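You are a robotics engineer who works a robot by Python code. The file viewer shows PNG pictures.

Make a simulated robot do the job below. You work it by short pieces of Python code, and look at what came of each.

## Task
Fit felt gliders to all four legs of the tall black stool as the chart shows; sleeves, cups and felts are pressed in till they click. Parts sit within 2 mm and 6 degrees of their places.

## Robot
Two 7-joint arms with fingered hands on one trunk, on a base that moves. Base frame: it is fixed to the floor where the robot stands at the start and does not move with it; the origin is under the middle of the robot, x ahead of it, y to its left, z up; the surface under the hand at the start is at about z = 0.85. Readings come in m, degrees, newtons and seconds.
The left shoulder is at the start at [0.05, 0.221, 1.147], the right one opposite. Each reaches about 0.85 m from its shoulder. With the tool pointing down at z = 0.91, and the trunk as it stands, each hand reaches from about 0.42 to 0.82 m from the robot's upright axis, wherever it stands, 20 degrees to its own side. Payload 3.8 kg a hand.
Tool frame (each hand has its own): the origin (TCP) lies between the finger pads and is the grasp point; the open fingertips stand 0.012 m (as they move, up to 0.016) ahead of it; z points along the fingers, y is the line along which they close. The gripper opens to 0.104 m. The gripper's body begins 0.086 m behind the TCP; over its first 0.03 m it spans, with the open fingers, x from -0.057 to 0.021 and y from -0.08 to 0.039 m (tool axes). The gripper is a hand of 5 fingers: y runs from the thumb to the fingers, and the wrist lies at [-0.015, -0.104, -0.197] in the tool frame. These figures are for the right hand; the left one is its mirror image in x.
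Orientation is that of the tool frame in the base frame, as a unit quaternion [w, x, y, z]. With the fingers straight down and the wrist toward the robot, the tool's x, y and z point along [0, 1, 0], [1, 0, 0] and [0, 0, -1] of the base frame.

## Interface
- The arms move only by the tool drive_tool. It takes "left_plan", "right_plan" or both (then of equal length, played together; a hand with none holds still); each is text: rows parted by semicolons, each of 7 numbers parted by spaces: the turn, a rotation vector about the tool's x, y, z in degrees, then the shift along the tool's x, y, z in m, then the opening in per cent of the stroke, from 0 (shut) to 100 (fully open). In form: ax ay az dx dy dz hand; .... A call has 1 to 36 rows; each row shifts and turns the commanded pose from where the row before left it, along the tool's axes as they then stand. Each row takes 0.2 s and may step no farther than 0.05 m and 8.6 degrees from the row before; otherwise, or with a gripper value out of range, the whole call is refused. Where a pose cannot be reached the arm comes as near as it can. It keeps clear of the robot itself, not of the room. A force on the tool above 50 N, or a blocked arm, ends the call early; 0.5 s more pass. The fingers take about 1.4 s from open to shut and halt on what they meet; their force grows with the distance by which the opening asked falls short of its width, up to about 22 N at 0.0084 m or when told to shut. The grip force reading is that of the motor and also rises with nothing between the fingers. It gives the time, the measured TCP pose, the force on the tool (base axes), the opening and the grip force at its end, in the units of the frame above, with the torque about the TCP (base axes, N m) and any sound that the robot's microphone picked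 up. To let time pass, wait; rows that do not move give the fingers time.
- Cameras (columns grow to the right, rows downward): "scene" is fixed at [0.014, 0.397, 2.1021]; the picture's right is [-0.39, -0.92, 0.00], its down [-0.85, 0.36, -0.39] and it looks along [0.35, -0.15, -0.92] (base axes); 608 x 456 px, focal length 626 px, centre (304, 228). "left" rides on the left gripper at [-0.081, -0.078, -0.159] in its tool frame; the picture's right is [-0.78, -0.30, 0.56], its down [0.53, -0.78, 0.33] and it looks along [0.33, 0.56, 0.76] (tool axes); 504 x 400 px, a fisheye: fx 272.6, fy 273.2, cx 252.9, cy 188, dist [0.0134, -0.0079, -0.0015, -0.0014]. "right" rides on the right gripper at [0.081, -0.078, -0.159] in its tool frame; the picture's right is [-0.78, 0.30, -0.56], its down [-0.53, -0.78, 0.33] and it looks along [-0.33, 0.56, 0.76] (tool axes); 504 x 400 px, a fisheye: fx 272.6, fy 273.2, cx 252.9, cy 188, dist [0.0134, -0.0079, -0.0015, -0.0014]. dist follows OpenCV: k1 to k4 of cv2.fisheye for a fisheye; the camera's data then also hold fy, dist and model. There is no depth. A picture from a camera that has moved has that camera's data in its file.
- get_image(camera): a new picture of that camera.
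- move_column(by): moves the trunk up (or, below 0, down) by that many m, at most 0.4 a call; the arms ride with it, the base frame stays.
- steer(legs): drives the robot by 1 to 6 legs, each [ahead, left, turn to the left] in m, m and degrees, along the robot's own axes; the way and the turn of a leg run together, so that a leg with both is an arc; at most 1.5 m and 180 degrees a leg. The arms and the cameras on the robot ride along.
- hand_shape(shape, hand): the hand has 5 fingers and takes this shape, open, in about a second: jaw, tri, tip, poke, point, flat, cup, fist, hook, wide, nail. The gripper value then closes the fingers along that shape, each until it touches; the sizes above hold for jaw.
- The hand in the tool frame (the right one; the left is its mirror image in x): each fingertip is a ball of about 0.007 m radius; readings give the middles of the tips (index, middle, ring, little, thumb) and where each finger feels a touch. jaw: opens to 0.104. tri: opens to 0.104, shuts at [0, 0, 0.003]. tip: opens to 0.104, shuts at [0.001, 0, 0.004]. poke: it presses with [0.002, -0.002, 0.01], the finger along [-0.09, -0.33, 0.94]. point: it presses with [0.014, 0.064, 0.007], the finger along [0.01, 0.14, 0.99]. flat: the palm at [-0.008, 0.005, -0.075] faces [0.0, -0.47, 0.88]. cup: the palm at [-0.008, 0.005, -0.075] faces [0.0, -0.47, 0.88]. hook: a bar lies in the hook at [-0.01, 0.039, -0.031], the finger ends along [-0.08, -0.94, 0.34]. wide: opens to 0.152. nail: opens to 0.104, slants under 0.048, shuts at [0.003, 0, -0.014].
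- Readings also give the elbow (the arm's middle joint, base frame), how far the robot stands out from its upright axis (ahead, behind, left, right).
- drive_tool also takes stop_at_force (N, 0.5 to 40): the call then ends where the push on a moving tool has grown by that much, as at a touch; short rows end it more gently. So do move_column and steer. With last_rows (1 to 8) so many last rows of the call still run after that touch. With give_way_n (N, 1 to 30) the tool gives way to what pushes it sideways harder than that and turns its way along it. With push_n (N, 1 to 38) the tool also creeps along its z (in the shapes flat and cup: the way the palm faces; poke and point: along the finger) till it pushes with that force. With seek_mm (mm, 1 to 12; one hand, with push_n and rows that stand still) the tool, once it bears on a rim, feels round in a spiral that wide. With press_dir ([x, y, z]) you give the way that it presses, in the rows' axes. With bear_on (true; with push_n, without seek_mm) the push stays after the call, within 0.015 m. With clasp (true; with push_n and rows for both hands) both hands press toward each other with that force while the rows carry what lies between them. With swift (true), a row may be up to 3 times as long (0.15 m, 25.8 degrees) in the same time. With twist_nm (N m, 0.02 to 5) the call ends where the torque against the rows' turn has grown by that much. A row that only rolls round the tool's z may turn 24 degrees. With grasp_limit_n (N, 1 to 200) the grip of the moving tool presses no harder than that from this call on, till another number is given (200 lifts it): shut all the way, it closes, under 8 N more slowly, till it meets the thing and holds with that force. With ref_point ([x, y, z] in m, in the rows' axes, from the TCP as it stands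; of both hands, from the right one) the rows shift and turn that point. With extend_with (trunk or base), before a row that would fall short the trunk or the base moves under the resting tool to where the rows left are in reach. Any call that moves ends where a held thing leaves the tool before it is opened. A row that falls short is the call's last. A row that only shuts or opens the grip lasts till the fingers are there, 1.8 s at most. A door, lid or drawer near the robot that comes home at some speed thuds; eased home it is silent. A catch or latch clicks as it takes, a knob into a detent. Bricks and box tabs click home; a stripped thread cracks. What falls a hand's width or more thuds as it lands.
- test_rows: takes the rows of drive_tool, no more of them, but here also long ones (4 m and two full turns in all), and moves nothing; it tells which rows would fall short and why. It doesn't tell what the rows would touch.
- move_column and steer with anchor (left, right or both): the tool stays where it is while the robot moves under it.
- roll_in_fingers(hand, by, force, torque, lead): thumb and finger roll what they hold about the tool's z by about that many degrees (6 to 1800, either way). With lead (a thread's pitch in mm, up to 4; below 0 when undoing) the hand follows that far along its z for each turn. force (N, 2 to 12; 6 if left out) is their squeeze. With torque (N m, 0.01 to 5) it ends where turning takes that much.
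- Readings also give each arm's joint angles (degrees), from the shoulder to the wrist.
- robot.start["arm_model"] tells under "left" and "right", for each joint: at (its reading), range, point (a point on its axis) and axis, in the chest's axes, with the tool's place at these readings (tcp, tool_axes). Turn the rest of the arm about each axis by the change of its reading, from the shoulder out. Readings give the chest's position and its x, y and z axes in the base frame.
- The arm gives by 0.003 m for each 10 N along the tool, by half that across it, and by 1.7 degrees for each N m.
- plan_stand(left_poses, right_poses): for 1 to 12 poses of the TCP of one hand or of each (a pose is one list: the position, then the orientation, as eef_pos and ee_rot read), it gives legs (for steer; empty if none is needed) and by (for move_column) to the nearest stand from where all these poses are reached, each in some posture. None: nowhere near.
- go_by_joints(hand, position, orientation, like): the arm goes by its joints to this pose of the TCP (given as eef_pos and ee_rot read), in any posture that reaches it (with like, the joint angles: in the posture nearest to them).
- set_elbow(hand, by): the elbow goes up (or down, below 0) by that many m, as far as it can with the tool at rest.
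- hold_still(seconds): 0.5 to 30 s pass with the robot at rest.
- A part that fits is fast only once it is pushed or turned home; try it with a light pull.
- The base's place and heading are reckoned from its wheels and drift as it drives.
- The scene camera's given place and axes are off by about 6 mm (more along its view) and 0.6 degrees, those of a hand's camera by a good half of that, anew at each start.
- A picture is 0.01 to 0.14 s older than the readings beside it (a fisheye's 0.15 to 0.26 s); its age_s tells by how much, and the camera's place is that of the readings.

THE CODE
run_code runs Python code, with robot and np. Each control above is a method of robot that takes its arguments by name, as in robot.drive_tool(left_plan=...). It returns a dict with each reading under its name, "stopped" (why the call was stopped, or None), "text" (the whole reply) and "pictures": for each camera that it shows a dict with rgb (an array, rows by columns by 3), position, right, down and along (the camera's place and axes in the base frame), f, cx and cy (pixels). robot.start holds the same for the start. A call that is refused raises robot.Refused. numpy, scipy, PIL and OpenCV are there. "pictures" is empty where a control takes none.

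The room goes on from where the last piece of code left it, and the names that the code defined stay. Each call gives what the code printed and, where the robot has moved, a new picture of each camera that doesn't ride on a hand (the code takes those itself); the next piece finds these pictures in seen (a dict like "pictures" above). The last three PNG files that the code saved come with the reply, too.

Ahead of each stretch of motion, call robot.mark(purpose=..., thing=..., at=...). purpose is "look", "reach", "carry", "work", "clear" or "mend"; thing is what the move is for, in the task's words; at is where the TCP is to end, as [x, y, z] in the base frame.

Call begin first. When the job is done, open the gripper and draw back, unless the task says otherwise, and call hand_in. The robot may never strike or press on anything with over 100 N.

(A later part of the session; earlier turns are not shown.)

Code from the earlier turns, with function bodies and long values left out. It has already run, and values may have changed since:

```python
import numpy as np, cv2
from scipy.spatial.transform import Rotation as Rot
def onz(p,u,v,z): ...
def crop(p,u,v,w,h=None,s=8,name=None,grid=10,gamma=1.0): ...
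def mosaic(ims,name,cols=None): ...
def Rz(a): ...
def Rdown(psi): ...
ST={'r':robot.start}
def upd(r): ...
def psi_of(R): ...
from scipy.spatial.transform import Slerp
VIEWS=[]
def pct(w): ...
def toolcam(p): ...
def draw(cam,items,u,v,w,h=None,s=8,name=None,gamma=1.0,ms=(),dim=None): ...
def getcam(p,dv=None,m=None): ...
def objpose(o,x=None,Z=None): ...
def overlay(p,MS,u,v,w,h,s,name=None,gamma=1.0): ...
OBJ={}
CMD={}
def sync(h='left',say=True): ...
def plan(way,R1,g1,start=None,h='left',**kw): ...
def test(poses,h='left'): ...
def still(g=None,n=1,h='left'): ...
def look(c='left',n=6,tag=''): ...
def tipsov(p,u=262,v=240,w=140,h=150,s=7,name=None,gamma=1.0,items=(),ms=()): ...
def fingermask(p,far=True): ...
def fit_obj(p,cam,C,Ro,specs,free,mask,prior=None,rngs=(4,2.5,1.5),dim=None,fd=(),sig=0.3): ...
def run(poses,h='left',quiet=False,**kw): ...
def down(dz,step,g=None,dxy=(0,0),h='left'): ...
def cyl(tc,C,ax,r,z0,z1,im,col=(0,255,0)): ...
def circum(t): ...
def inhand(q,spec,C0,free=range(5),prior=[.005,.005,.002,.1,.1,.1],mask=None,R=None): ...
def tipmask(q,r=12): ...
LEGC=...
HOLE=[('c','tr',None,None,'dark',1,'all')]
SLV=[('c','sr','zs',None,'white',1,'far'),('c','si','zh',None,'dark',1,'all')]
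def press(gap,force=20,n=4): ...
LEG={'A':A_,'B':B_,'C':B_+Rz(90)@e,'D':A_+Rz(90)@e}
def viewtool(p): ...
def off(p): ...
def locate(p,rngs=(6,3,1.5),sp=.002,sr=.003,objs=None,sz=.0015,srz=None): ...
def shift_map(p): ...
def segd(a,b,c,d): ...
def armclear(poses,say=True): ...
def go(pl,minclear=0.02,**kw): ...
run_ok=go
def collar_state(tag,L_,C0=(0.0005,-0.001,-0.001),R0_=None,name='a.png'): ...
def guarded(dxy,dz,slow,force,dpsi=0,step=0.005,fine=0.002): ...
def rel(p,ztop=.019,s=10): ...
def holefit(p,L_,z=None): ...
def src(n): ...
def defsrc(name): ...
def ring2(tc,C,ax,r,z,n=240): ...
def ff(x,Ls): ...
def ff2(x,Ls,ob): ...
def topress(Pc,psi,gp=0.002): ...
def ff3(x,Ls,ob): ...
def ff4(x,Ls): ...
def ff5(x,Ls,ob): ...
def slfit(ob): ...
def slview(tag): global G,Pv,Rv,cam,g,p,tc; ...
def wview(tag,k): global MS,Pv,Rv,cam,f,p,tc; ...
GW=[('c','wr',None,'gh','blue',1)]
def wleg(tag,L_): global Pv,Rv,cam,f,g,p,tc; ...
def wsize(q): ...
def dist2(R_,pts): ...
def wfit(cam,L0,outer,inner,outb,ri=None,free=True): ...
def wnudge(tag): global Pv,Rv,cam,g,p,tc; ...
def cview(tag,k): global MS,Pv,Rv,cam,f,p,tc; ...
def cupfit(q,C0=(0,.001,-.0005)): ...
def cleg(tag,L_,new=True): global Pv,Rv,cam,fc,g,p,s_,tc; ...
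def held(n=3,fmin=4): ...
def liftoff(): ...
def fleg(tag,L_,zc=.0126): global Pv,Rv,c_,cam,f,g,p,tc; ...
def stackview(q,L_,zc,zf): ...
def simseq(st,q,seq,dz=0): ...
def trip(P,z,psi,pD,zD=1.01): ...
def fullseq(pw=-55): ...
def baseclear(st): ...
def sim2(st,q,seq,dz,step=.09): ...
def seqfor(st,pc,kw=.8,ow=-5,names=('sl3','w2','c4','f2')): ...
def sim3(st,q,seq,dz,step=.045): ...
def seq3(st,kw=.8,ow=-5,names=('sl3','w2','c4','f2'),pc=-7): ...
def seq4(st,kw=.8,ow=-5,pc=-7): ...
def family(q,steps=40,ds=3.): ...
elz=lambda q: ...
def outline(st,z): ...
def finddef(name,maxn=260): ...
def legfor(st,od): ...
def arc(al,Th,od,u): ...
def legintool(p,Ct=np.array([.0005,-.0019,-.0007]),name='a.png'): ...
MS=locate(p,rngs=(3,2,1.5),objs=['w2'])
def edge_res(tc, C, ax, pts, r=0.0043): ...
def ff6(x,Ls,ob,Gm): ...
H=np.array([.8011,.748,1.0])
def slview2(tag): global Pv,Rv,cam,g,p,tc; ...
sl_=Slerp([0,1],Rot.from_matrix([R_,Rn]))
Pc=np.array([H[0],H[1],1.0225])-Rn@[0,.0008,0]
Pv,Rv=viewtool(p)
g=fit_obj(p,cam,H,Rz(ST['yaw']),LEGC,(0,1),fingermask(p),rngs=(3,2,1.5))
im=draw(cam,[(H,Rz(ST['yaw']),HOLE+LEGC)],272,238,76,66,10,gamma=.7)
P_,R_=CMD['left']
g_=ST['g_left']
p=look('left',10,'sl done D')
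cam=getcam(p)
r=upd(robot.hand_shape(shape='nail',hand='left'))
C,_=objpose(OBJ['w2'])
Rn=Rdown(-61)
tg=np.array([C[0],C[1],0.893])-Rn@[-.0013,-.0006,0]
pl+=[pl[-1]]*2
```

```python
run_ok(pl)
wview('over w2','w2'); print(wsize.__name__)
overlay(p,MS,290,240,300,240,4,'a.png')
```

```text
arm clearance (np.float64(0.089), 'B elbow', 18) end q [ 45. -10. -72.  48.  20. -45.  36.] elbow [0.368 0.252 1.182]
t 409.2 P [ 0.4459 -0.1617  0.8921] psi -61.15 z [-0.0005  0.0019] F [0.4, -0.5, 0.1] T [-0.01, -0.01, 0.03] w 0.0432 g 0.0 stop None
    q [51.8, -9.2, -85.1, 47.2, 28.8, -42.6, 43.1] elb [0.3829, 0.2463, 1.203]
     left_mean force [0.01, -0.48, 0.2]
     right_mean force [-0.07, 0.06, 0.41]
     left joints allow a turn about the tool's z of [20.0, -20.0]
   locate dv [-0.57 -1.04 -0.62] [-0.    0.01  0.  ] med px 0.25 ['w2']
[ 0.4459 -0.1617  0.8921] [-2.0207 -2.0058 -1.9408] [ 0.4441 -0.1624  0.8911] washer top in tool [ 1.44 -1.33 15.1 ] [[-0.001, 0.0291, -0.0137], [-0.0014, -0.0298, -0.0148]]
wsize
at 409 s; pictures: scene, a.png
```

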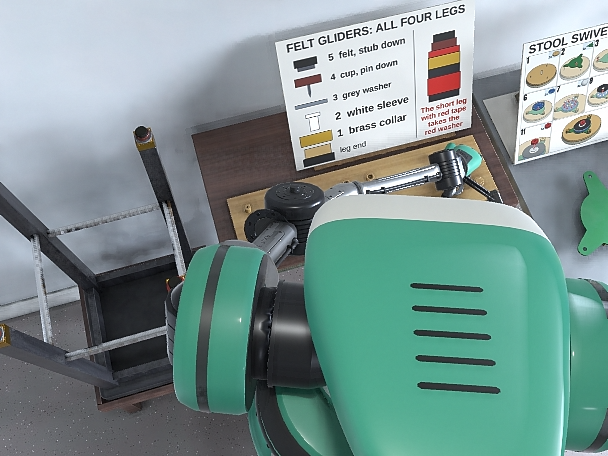

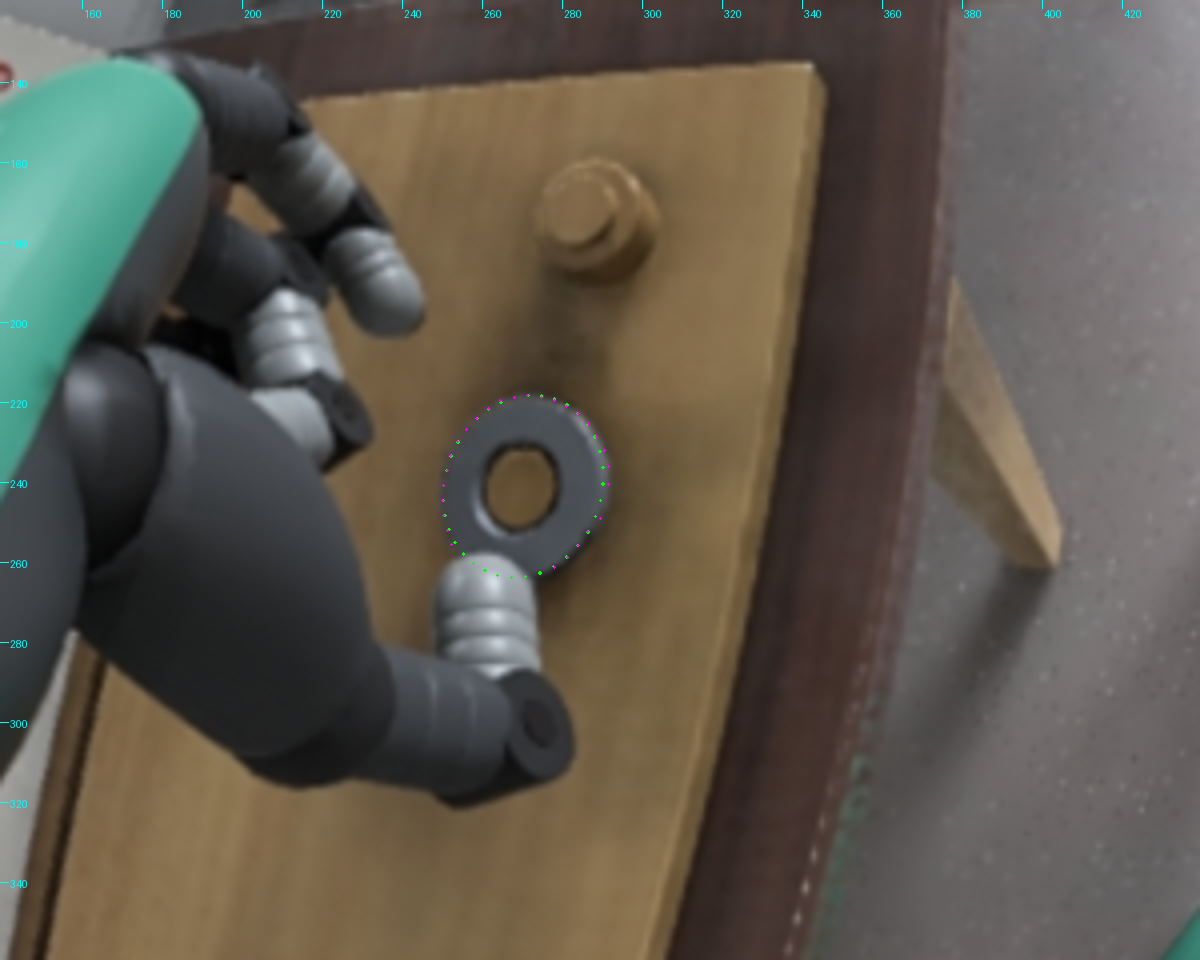

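```python
print('peg in tool',Rv.T@(onz(cam,284,172,.876)-Pv)*1000)
P_,R_=CMD['left']; tgt=P_+R_@[.0022,-.0004,0]; tgt[2]=P_[2]-.0305
pl=plan([P_+R_@[.002,-.0004,0]-[0,0,.008],tgt],R_,pct(0.044),rad=.005,v=0.008); pl+=[pl[-1]]*2
run_ok(pl,stop_at_force=4)
wview('at w2','w2'); print(wsize(p))
q=[v for v in VIEWS if v['tag']=='at w3'][-1]; print(wsize(q))
mosaic([crop(q,251,229,70,80,s=12,grid=5),crop(p,251,229,70,80,s=12,grid=5)],'a.png',2)
```

```text
peg in tool [-31.3846  43.529   14.9195]
   arm clearance (np.float64(0.204), 'B elbow', 0) end q [ 50. -13. -86.  38.  29. -37.  42.] elbow [0.367 0.236 1.198]
t 411.1 P [ 0.4475 -0.1601  0.8611] psi -61.15 z [-0.0019 -0.0005] F [0.6, -0.3, -0.4] T [-0.02, -0.01, 0.02] w 0.0432 g 0.1 stop None
    q [49.7, -13.0, -85.2, 37.6, 28.8, -36.6, 40.8] elb [0.3664, 0.2365, 1.1941]
     left_mean force [-0.07, -0.12, -0.08]
     right_mean force [-0.35, -0.04, -0.26]
     left joints allow a turn about the tool's z of [10.0, -10.0]
   locate dv [ 0.25 -0.27 -0.18] [0.   0.01 0.  ] med px 0.32 ['w2']
[ 0.4475 -0.1601  0.8611] [-0.5362 -0.8299 -1.8434] [ 0.4473 -0.1598  0.8607] washer top in tool [ -2.66  -0.7  -15.3 ] [[-0.001, 0.0291, -0.0137], [-0.0014, -0.0298, -0.0148]]
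(array([ -2.01,  -0.71, -15.51]), 0.24, 30)
(array([ -0.18,  -0.45, -15.85]), 0.17, 30)
at 411 s; pictures: scene, a.png
```

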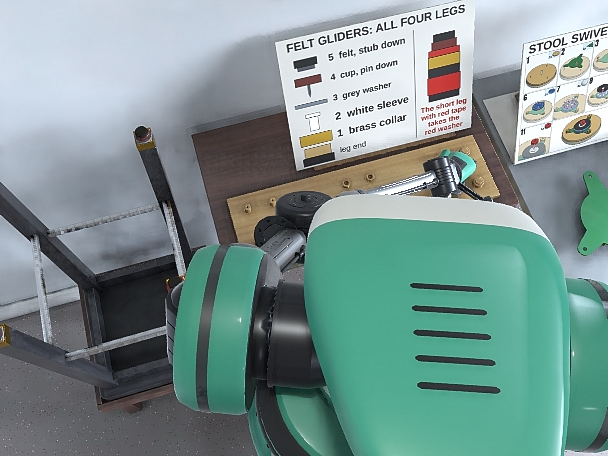

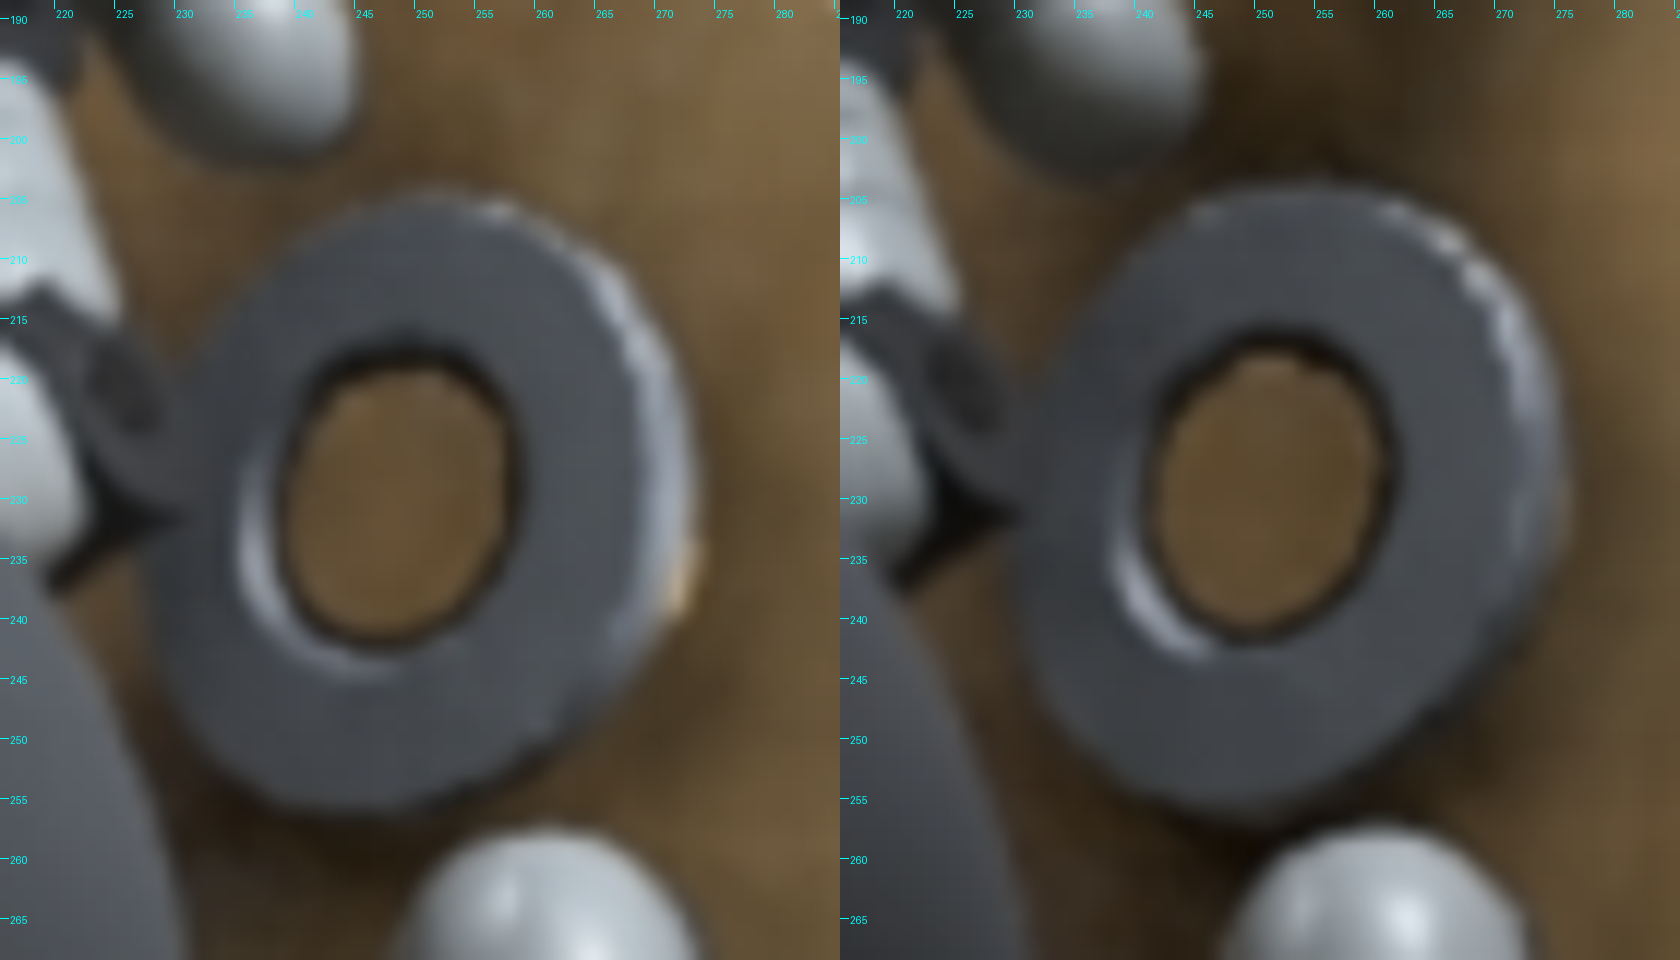

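```python
P_,R_=CMD['left']; P2=P_+[0,0,-.0012]+R_@[-.0005,0,0]
run([(P2,R_,pct(.040)),(P2,R_,0)],grasp_limit_n=6)
run(still(0,n=2))
print(ST['r']['left_fingertips'])
p=look('left',12,'grip w2'); print(wsize(p))
q=[v for v in VIEWS if v['tag']=='grip w3'][-1]; print(wsize(q),q['tips'][[0,4]])
mosaic([crop(q,251,229,70,80,s=12,grid=5),crop(p,251,229,70,80,s=12,grid=5)],'a.png',2)
```

```text
t 412.8 P [ 0.4475 -0.1605  0.86  ] psi -60.93 z [-0.0024  0.0014] F [0.0, -0.3, 0.4] T [-0.01, -0.02, -0.03] w 0.0279 g 6.1 stop None
    q [49.6, -13.6, -85.2, 36.5, 28.9, -36.0, 40.5] elb [0.3611, 0.2326, 1.1964]
     left_touch [[-0.0008, 0.016, -0.014], None, None, None, [-0.0025, -0.017, -0.015]]
     left joints allow a turn about the tool's z of [10.0, -10.0]
t 413.5 P [ 0.4474 -0.1605  0.86  ] psi -60.93 z [-0.0024  0.0014] F [-0.6, -0.7, -0.1] T [0.0, -0.02, -0.02] w 0.0276 g 6.4 stop None
    q [49.6, -13.6, -85.2, 36.5, 28.9, -36.0, 40.5] elb [0.3611, 0.2326, 1.1964]
     left_mean force [-0.08, -0.05, -0.15]
     left_touch [[-0.0012, 0.0161, -0.0137], None, None, None, [-0.003, -0.0168, -0.0146]]
     right_mean force [-0.08, 0.18, -0.18]
     left joints allow a turn about the tool's z of [10.0, -10.0]
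[[-0.0013, 0.0212, -0.0138], [0.0092, -0.0031, -0.0563], [0.0252, -0.0069, -0.0653], [0.0357, -0.0056, -0.0695], [-0.002, -0.0217, -0.0152]]
(array([ -2.48,  -0.51, -19.18]), 0.22, 22)
(array([ -1.21,  -0.37, -17.01]), 0.23, 21) [[-0.002   0.0197 -0.0147]
 [-0.0022 -0.0223 -0.015 ]]
at 414 s; pictures: scene, a.png
```

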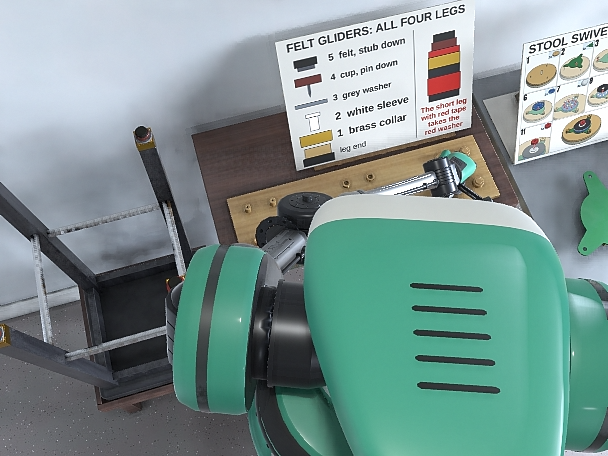

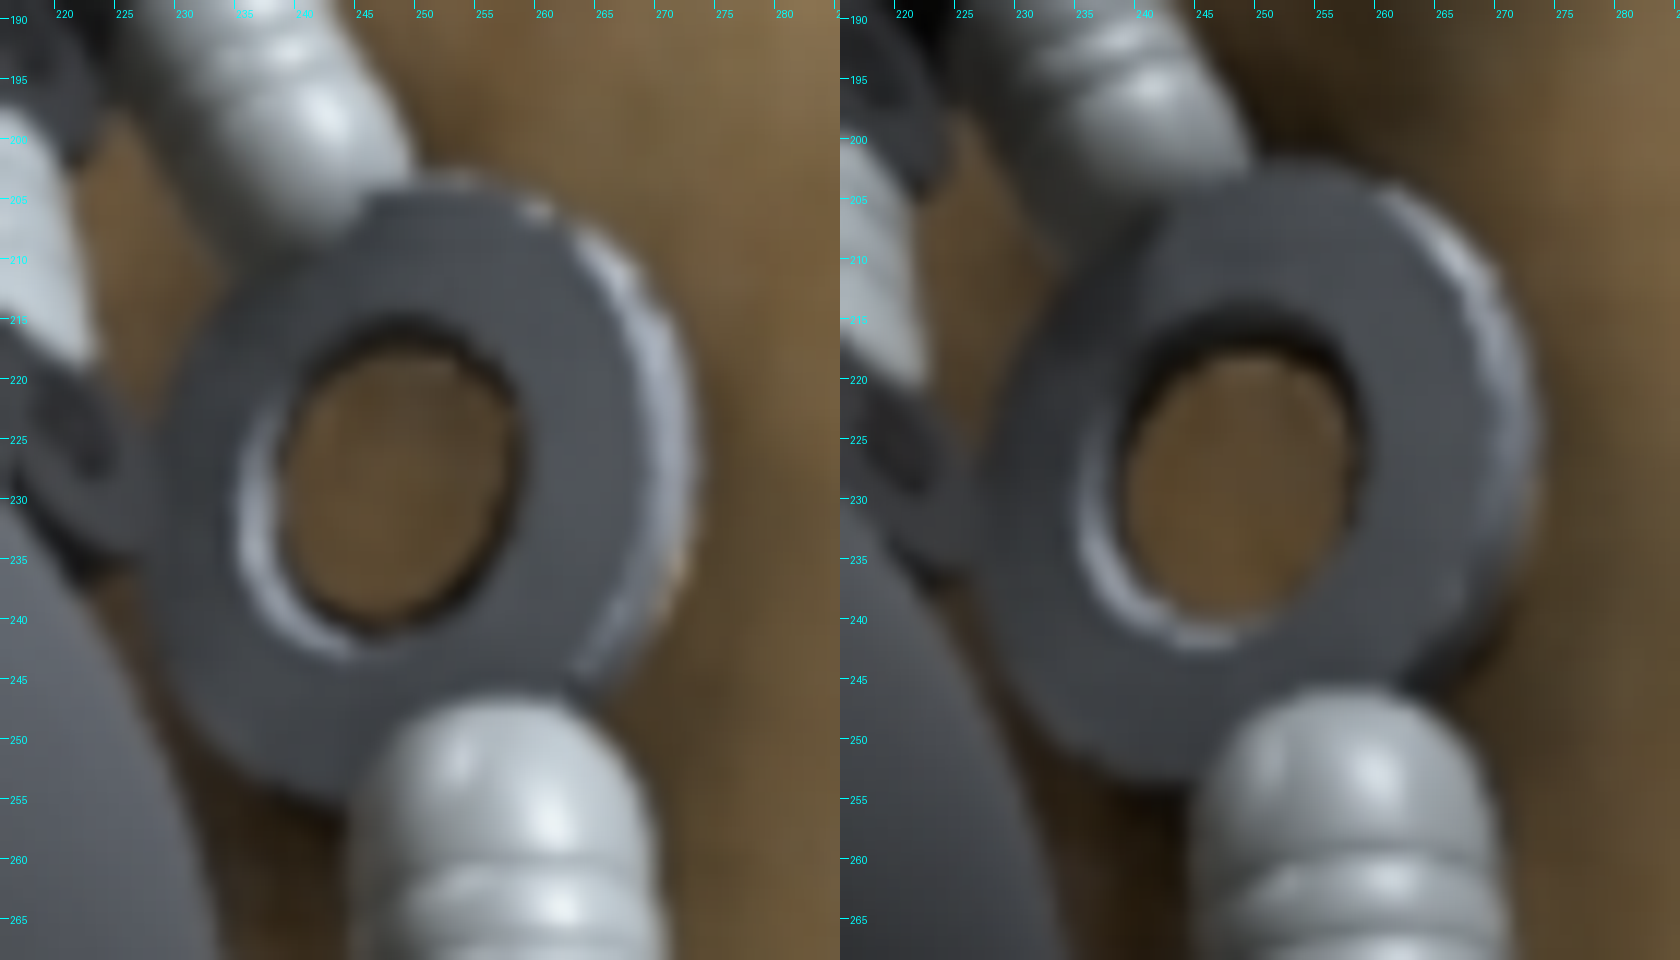

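```python
OBJ['w2']['to']=len(VIEWS)-2
L_=LEG['D']=np.array([.8012,.748,1.0])
robot.mark(purpose='carry',thing='grey washer',at=[L_[0],L_[1],0.991])
run(down(-0.012,0.005)+down(-0.012,0.02))
p=look('left',12,'w2 lifted'); tc=toolcam(p); print(p['tips'][[0,4]])
f=inhand(p,GW,[-.0017,-.0005,-.017],prior=[.003,.003,.001,.05,.05,.1]); print(f['C']*1000,np.degrees(f['x'][3:5]),f['med'],f['n'],wsize(p))
tipsov(p,250,236,90,110,8,'a.png',gamma=.8,items=[(f['C'],f['R'],GW)])
ims=[]
for t in ('w on A','w on C'):
    q=[v for v in VIEWS if v['tag']==t][-1]; print(t,viewtool(q)[0],q['P'],psi_of(q['R']),wsize(q)); ims.append(crop(q,255,232,80,90,s=10,grid=5,gamma=.8))
mosaic(ims,'b.png',2)
```

```text
t 414.4 P [ 0.447  -0.1591  0.8744] psi -60.93 z [-0.0019 -0.0005] F [1.1, 0.1, -0.5] T [-0.02, 0.0, 0.03] w 0.0276 g 6.1 stop None
    q [50.2, -11.1, -84.8, 41.8, 28.2, -39.0, 41.7] elb [0.3716, 0.2401, 1.1976]
     left_touch [[-0.0016, 0.0162, -0.014], None, None, None, [-0.0029, -0.0169, -0.0147]]
     left joints allow a turn about the tool's z of [20.0, -20.0]
[[-0.0013  0.0212 -0.0138]
 [-0.002  -0.0217 -0.0152]]
[ -1.7436   0.1252 -17.0337] [ 3.0791 -2.8221] 0.16589704246953282 23 (array([ -2.02,   0.17, -18.18]), 0.11, 19)
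w on A [0.7567 0.4252 0.992 ] [0.757  0.4252 0.9919] -7.132657464897983 (array([ -3.75,  -3.47, -23.13]), 0.32, 13)
w on C [0.4707 0.7926 0.9923] [0.4712 0.7927 0.9925] 4.943683579918122 (array([ -2.86,  -1.51, -21.18]), 0.36, 15)
at 414 s; pictures: scene, a.png, b.png
```

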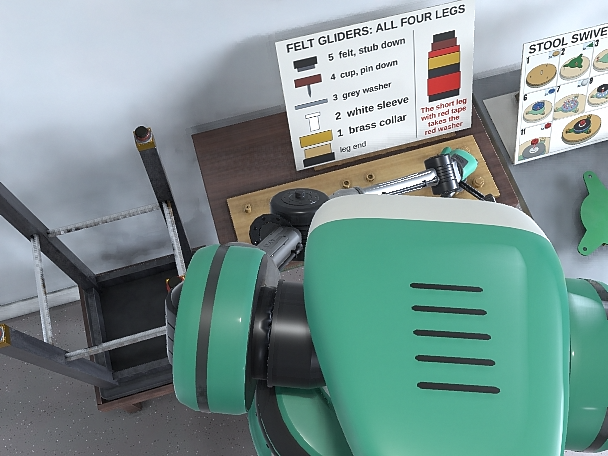

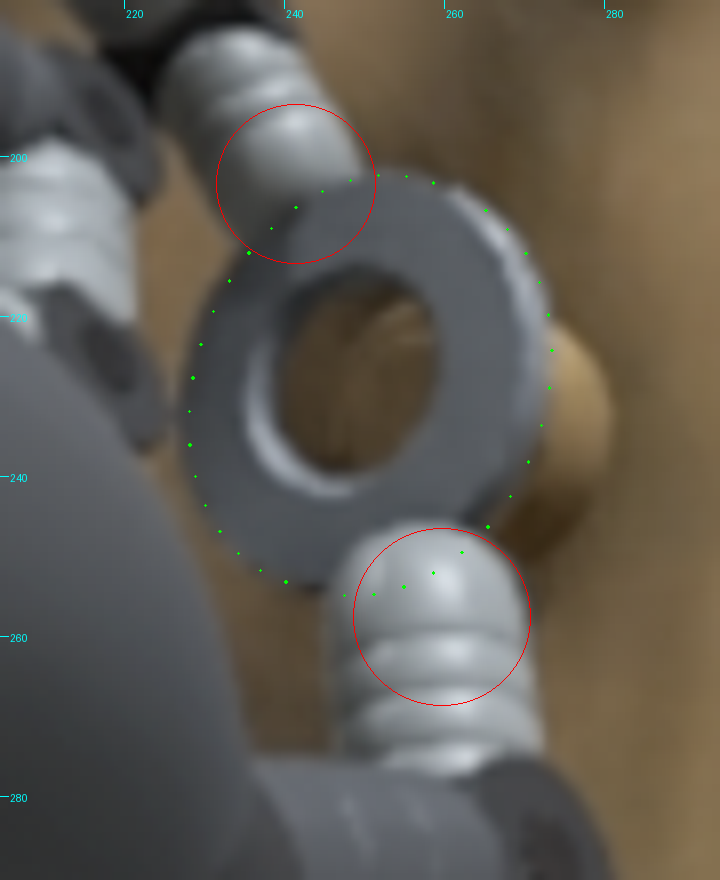

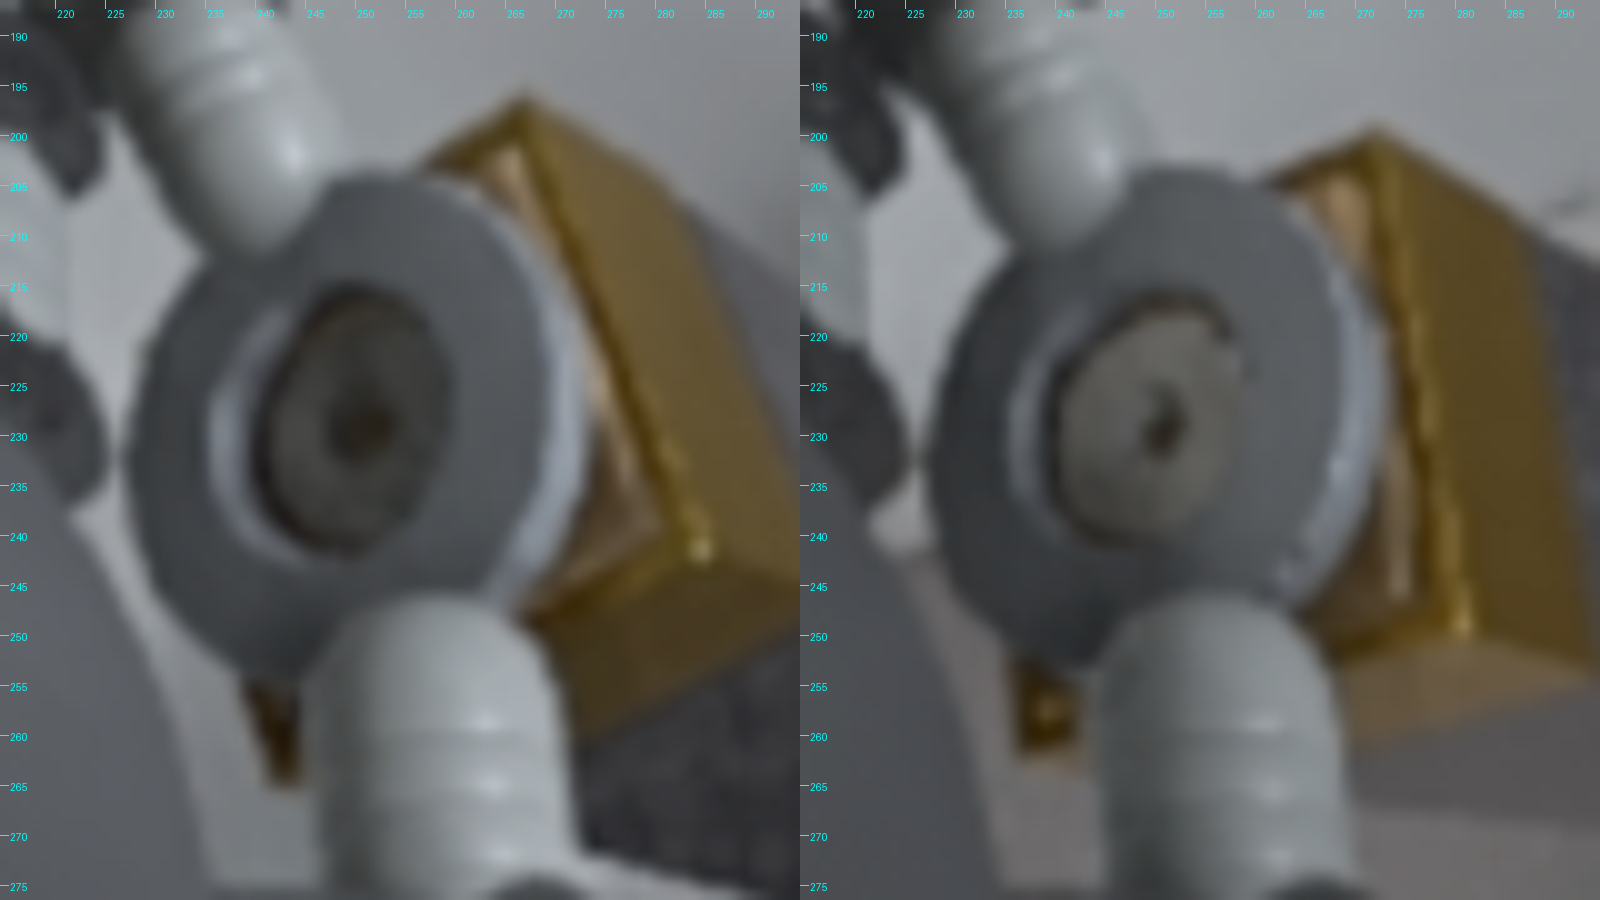

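```python
WT=np.array([-.0017,0.0,-.017])
P_=CMD['left'][0]; Rn=Rdown(8)
tg=np.array([L_[0],L_[1],0])-Rn@WT; tg[2]=1.001; tg[:2]+=[.0003,.0005]
pl=plan([[P_[0]+.003,P_[1]+.015,0.975],[0.56,0.27,1.06],[0.69,0.55,1.075],[tg[0]-.002,tg[1]-.004,1.055],tg],Rn,0,rad=[0.07,0.1,0.1,0.03],turn=(0.1,0.85),v=0.044); pl+=[pl[-1]]*2
print(len(pl)); run_ok(pl)
wleg('w over D',L_); print('WT world',Pv+Rv@WT,Pv)
```

```text
30
   arm clearance (np.float64(0.133), 'B elbow', 6) end q [ 40.  82. -72.  43. 119. -28. -14.] elbow [0.413 0.645 1.33 ]
t 420.5 P [0.7989 0.7514 1.002 ] psi 8.19 z [0.0013 0.0015] F [0.5, -0.8, 0.3] T [-0.01, 0.02, -0.01] w 0.027 g 5.7 stop None
    q [39.6, 82.9, -71.7, 44.0, 118.9, -27.6, -13.0] elb [0.4111, 0.6495, 1.3298]
     left_mean force [0.07, 0.67, -0.19]
     left_touch [[-0.0017, 0.0156, -0.0143], None, None, None, [-0.0024, -0.0168, -0.0159]]
     right_mean force [0.49, -0.11, 0.24]
     left joints allow a turn about the tool's z of [0.0, 0.0]
[-3.2296  1.0457  0.3911] [[-0.0018, 0.0201, -0.0149], [-0.002, -0.0217, -0.0152]]
washer [ -1.4311   0.208  -17.0638] [-0.206   0.5054] med 0.11 11 [0.7984 0.7498 1.0185]
leg [0.7998 0.7476 1.    ] med 0.16 24 need [  1.4017  -2.2027 -18.4529]
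WT world [0.7983 0.7495 1.0184] [0.798  0.7512 1.0014]
at 421 s; pictures: scene, a.png
```

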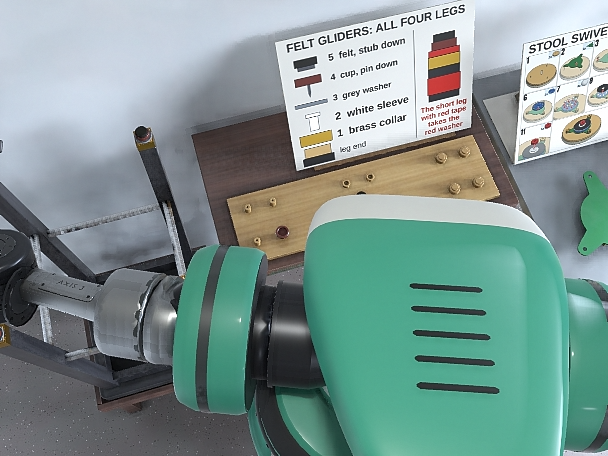

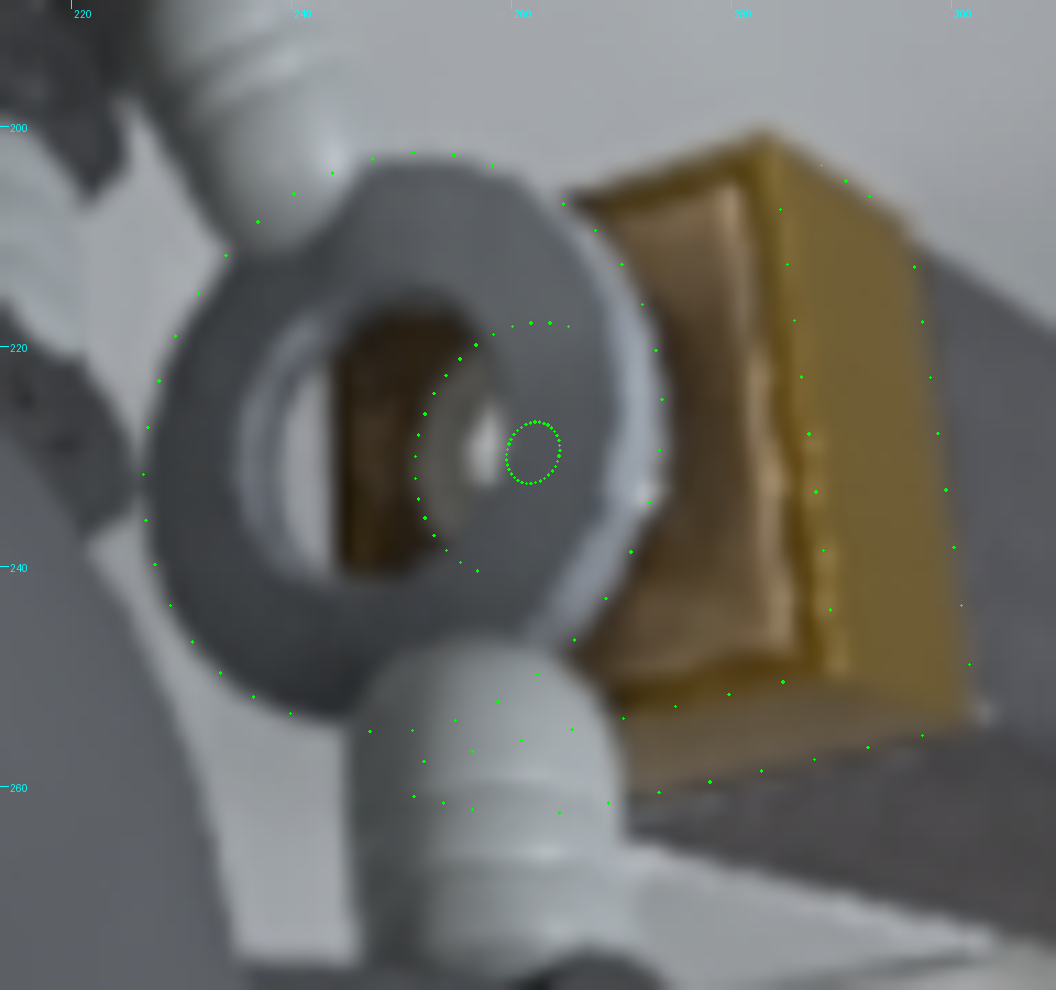

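```python
robot.mark(purpose='work',thing='grey washer',at=[0.801,0.7495,0.992])
P_,R_=CMD['left']; d=np.array([.0004,-.0018,0])
pl=[(P_+d*.6+[0,0,-.0015],R_,0),(P_+d+[0,0,-.0035],R_,0),(P_+d+[0,0,-.0045],R_,0)]; pl+=[pl[-1]]*2
run(pl,stop_at_force=4)
wleg('w near D',L_); print('WT world',Pv+Rv@WT,Pv)
```

```text
t 421.7 P [0.8003 0.7486 0.9976] psi 8.19 z [0.0013 0.0015] F [-0.4, 0.6, 0.0] T [0.0, 0.02, 0.01] w 0.027 g 6.5 stop None
    q [39.6, 81.8, -71.6, 42.9, 118.8, -27.5, -13.2] elb [0.4134, 0.6444, 1.3276]
     left_mean force [-0.11, -0.25, 0.11]
     left_touch [[-0.0011, 0.0157, -0.0142], None, None, None, [-0.0018, -0.0171, -0.0146]]
     right_mean force [-0.05, -0.04, -0.04]
     left joints allow a turn about the tool's z of [0.0, 0.0]
[-1.6741 -0.1256  0.4805] [[-0.0018, 0.0201, -0.0149], [-0.002, -0.0217, -0.0152]]
washer [ -1.345    0.1623 -17.1607] [-0.3863 -0.2284] med 0.17 12 [0.8003 0.7469 1.0141]
leg [0.8006 0.7477 1.    ] med 0.12 26 need [  0.2629   0.7759 -14.1386]
WT world [0.8002 0.7465 1.014 ] [0.8    0.7483 0.997 ]
at 422 s; pictures: scene, a.png
```

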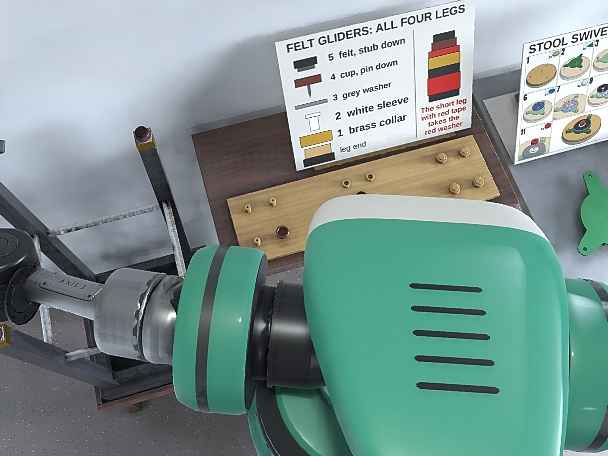

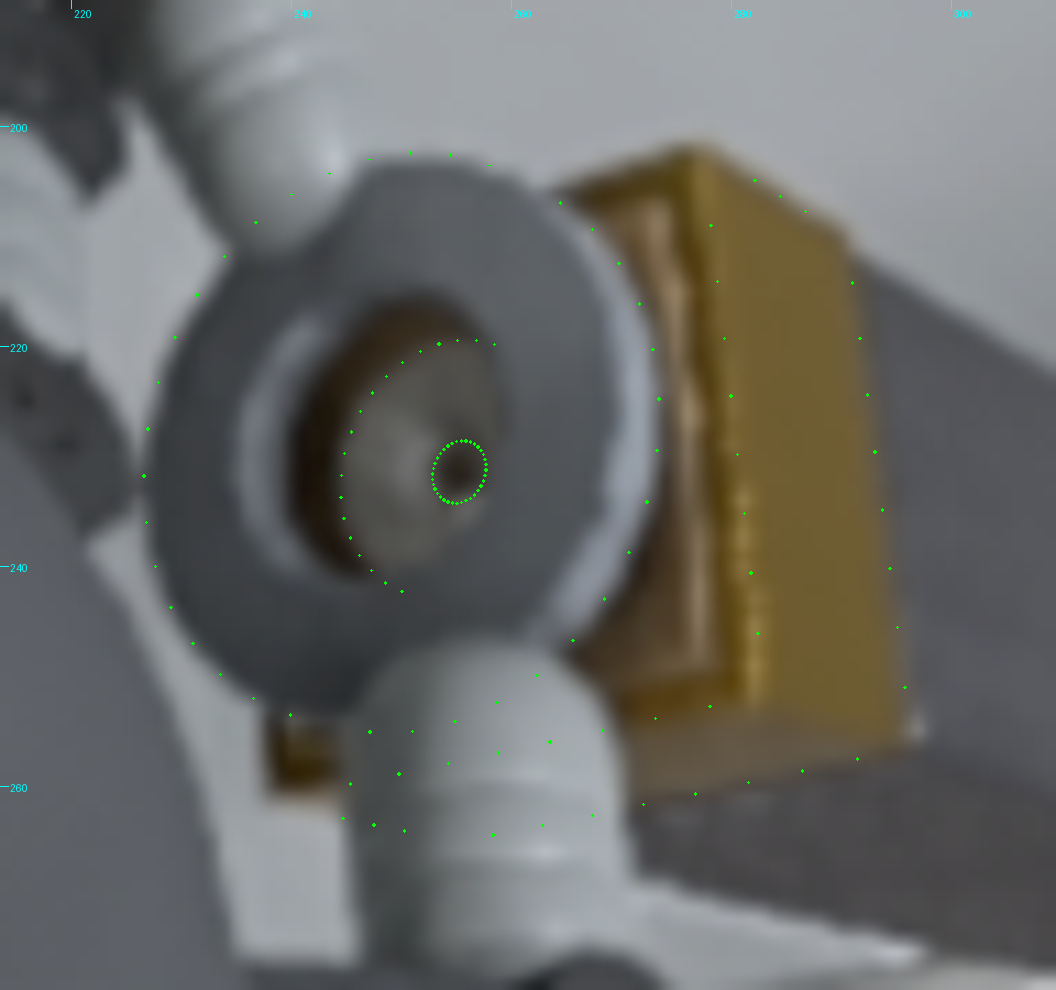

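```python
P_,R_=CMD['left']; d=np.array([.0001,.0006,0])
pl=[(P_+d+[0,0,-z],R_,0) for z in (.001,.0022,.0034,.0046,.0058,.007)]; pl+=[pl[-1]]*2
run(pl,stop_at_force=3)
wleg('w on D',L_); print('WT world',Pv+Rv@WT,Pv)
qa=[v for v in VIEWS if v['tag']=='w on A'][-1]
mosaic([crop(qa,251,229,50,56,s=16,grid=5,gamma=.7),crop(p,251,229,50,56,s=16,grid=5,gamma=.7)],'b.png',2)
```

```text
t 423.6 P [0.8017 0.7499 0.9916] psi 8.19 z [0.0041 0.0017] F [0.8, -0.6, 1.0] T [0.01, -0.01, -0.01] w 0.0275 g 6.2 stop stopped in row 7 (left hand): the force on the tool changed by as much as was asked; the commanded pose now lies on the row's line, as far along as the tool got
    q [39.1, 80.9, -71.2, 41.6, 119.8, -27.4, -14.5] elb [0.4166, 0.6454, 1.3236]
     left_touch [[-0.0017, 0.0165, -0.0133], None, None, None, [-0.0017, -0.0169, -0.0148]]
     left joints allow a turn about the tool's z of [0.0, 0.0]
     stopped in row 7 (left hand) the force on the tool changed by as much as was asked; the commanded pose now lies on the row's line, as far along as the tool got
   sync d [-0.18  0.99  3.07] [ 0.12 -0.19  0.28]
   cmd [0.8016 0.75   0.9926]
[-0.8069 -0.4757 -0.6618] [[-0.0018, 0.0201, -0.0149], [-0.002, -0.0217, -0.0152]]
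washer [ -1.523   -0.0871 -17.1593] [0.4845 0.0985] med 0.21 12 [0.8009 0.7479 1.0091]
leg [0.8006 0.7481 1.    ] med 0.19 26 need [-0.2021  0.1144 -9.0679]
WT world [0.801  0.7478 1.0089] [0.8008 0.7495 0.9919]
at 424 s; pictures: scene, a.png, b.png
```

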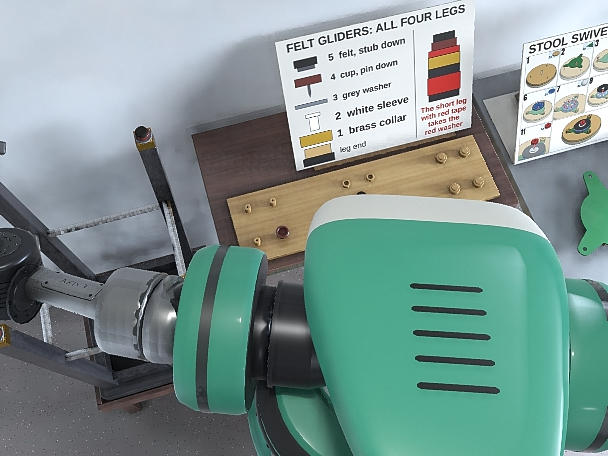

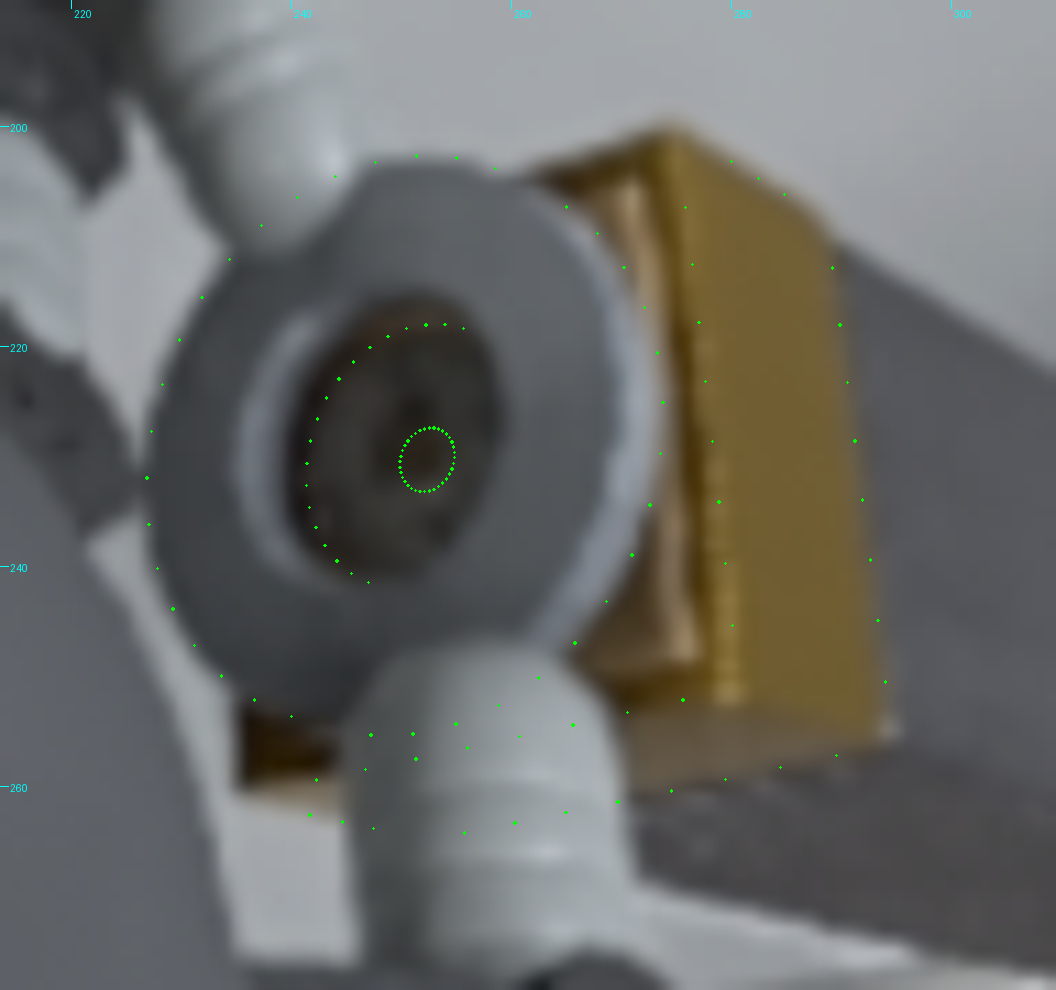

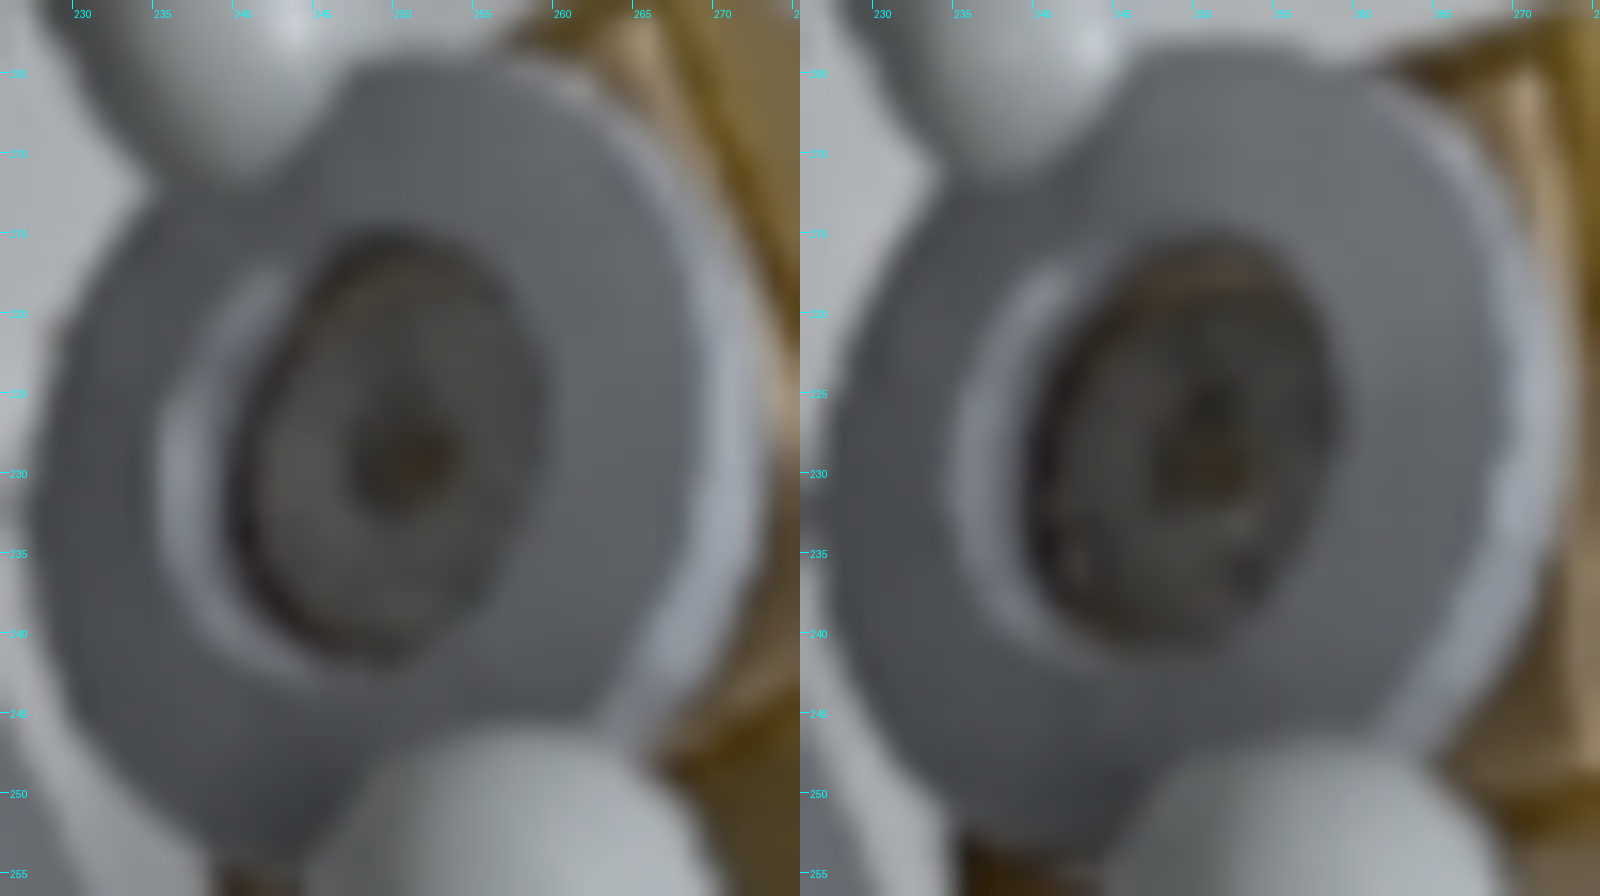

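```python
P_,R_=CMD['left']; go_=pct(0.044)
robot.mark(purpose='clear',thing='grey washer',at=[P_[0],P_[1],1.04])
pl=[(P_,R_,go_)]*2+[(P_+[0,0,.001],R_,go_)]; pl+=plan([P_+[-.001,0,.046]],R_,go_,start=pl[-1][:2],g0=go_,v=0.02); pl+=[pl[-1]]*2
run(pl,grasp_limit_n=200)
p=look('left',16,'w done D'); cam=getcam(p); print(off(p)*1000)
g=fit_obj(p,cam,L_,Rz(ST['yaw']),LEGC[1:],(0,1),tipmask(p),rngs=(3,2,1.5)); print('leg',g['C'],g['med'],g['n'])
a=draw(cam,[(g['C'],Rz(ST['yaw']),LEGC+SLV),(g['C']+[0,0,.004],np.eye(3),GW)],282,239,70,70,13,gamma=.8)
qa=[v for v in VIEWS if v['tag']=='w done A'][-1]
mosaic([a,crop(qa,280,238,70,70,s=13,gamma=.8)],'a.png',2)
```

```text
t 426.3 P [0.8    0.7504 1.0377] psi 8.19 z [0.0013 0.0015] F [0.3, -0.5, -0.1] T [0.0, 0.01, 0.0] w 0.0437 g 0.1 stop None
    q [41.6, 87.9, -70.2, 50.1, 112.4, -30.3, -6.8] elb [0.3998, 0.6571, 1.3522]
     left_mean force [-0.59, -0.34, 0.13]
     right_mean force [-0.03, 0.25, -0.14]
     left joints allow a turn about the tool's z of [0.0, 0.0]
[-1.2652 -0.0591 -1.0311]
leg [0.801  0.7479 1.    ] 0.13048706857735848 20
at 426 s; pictures: scene, a.png
```

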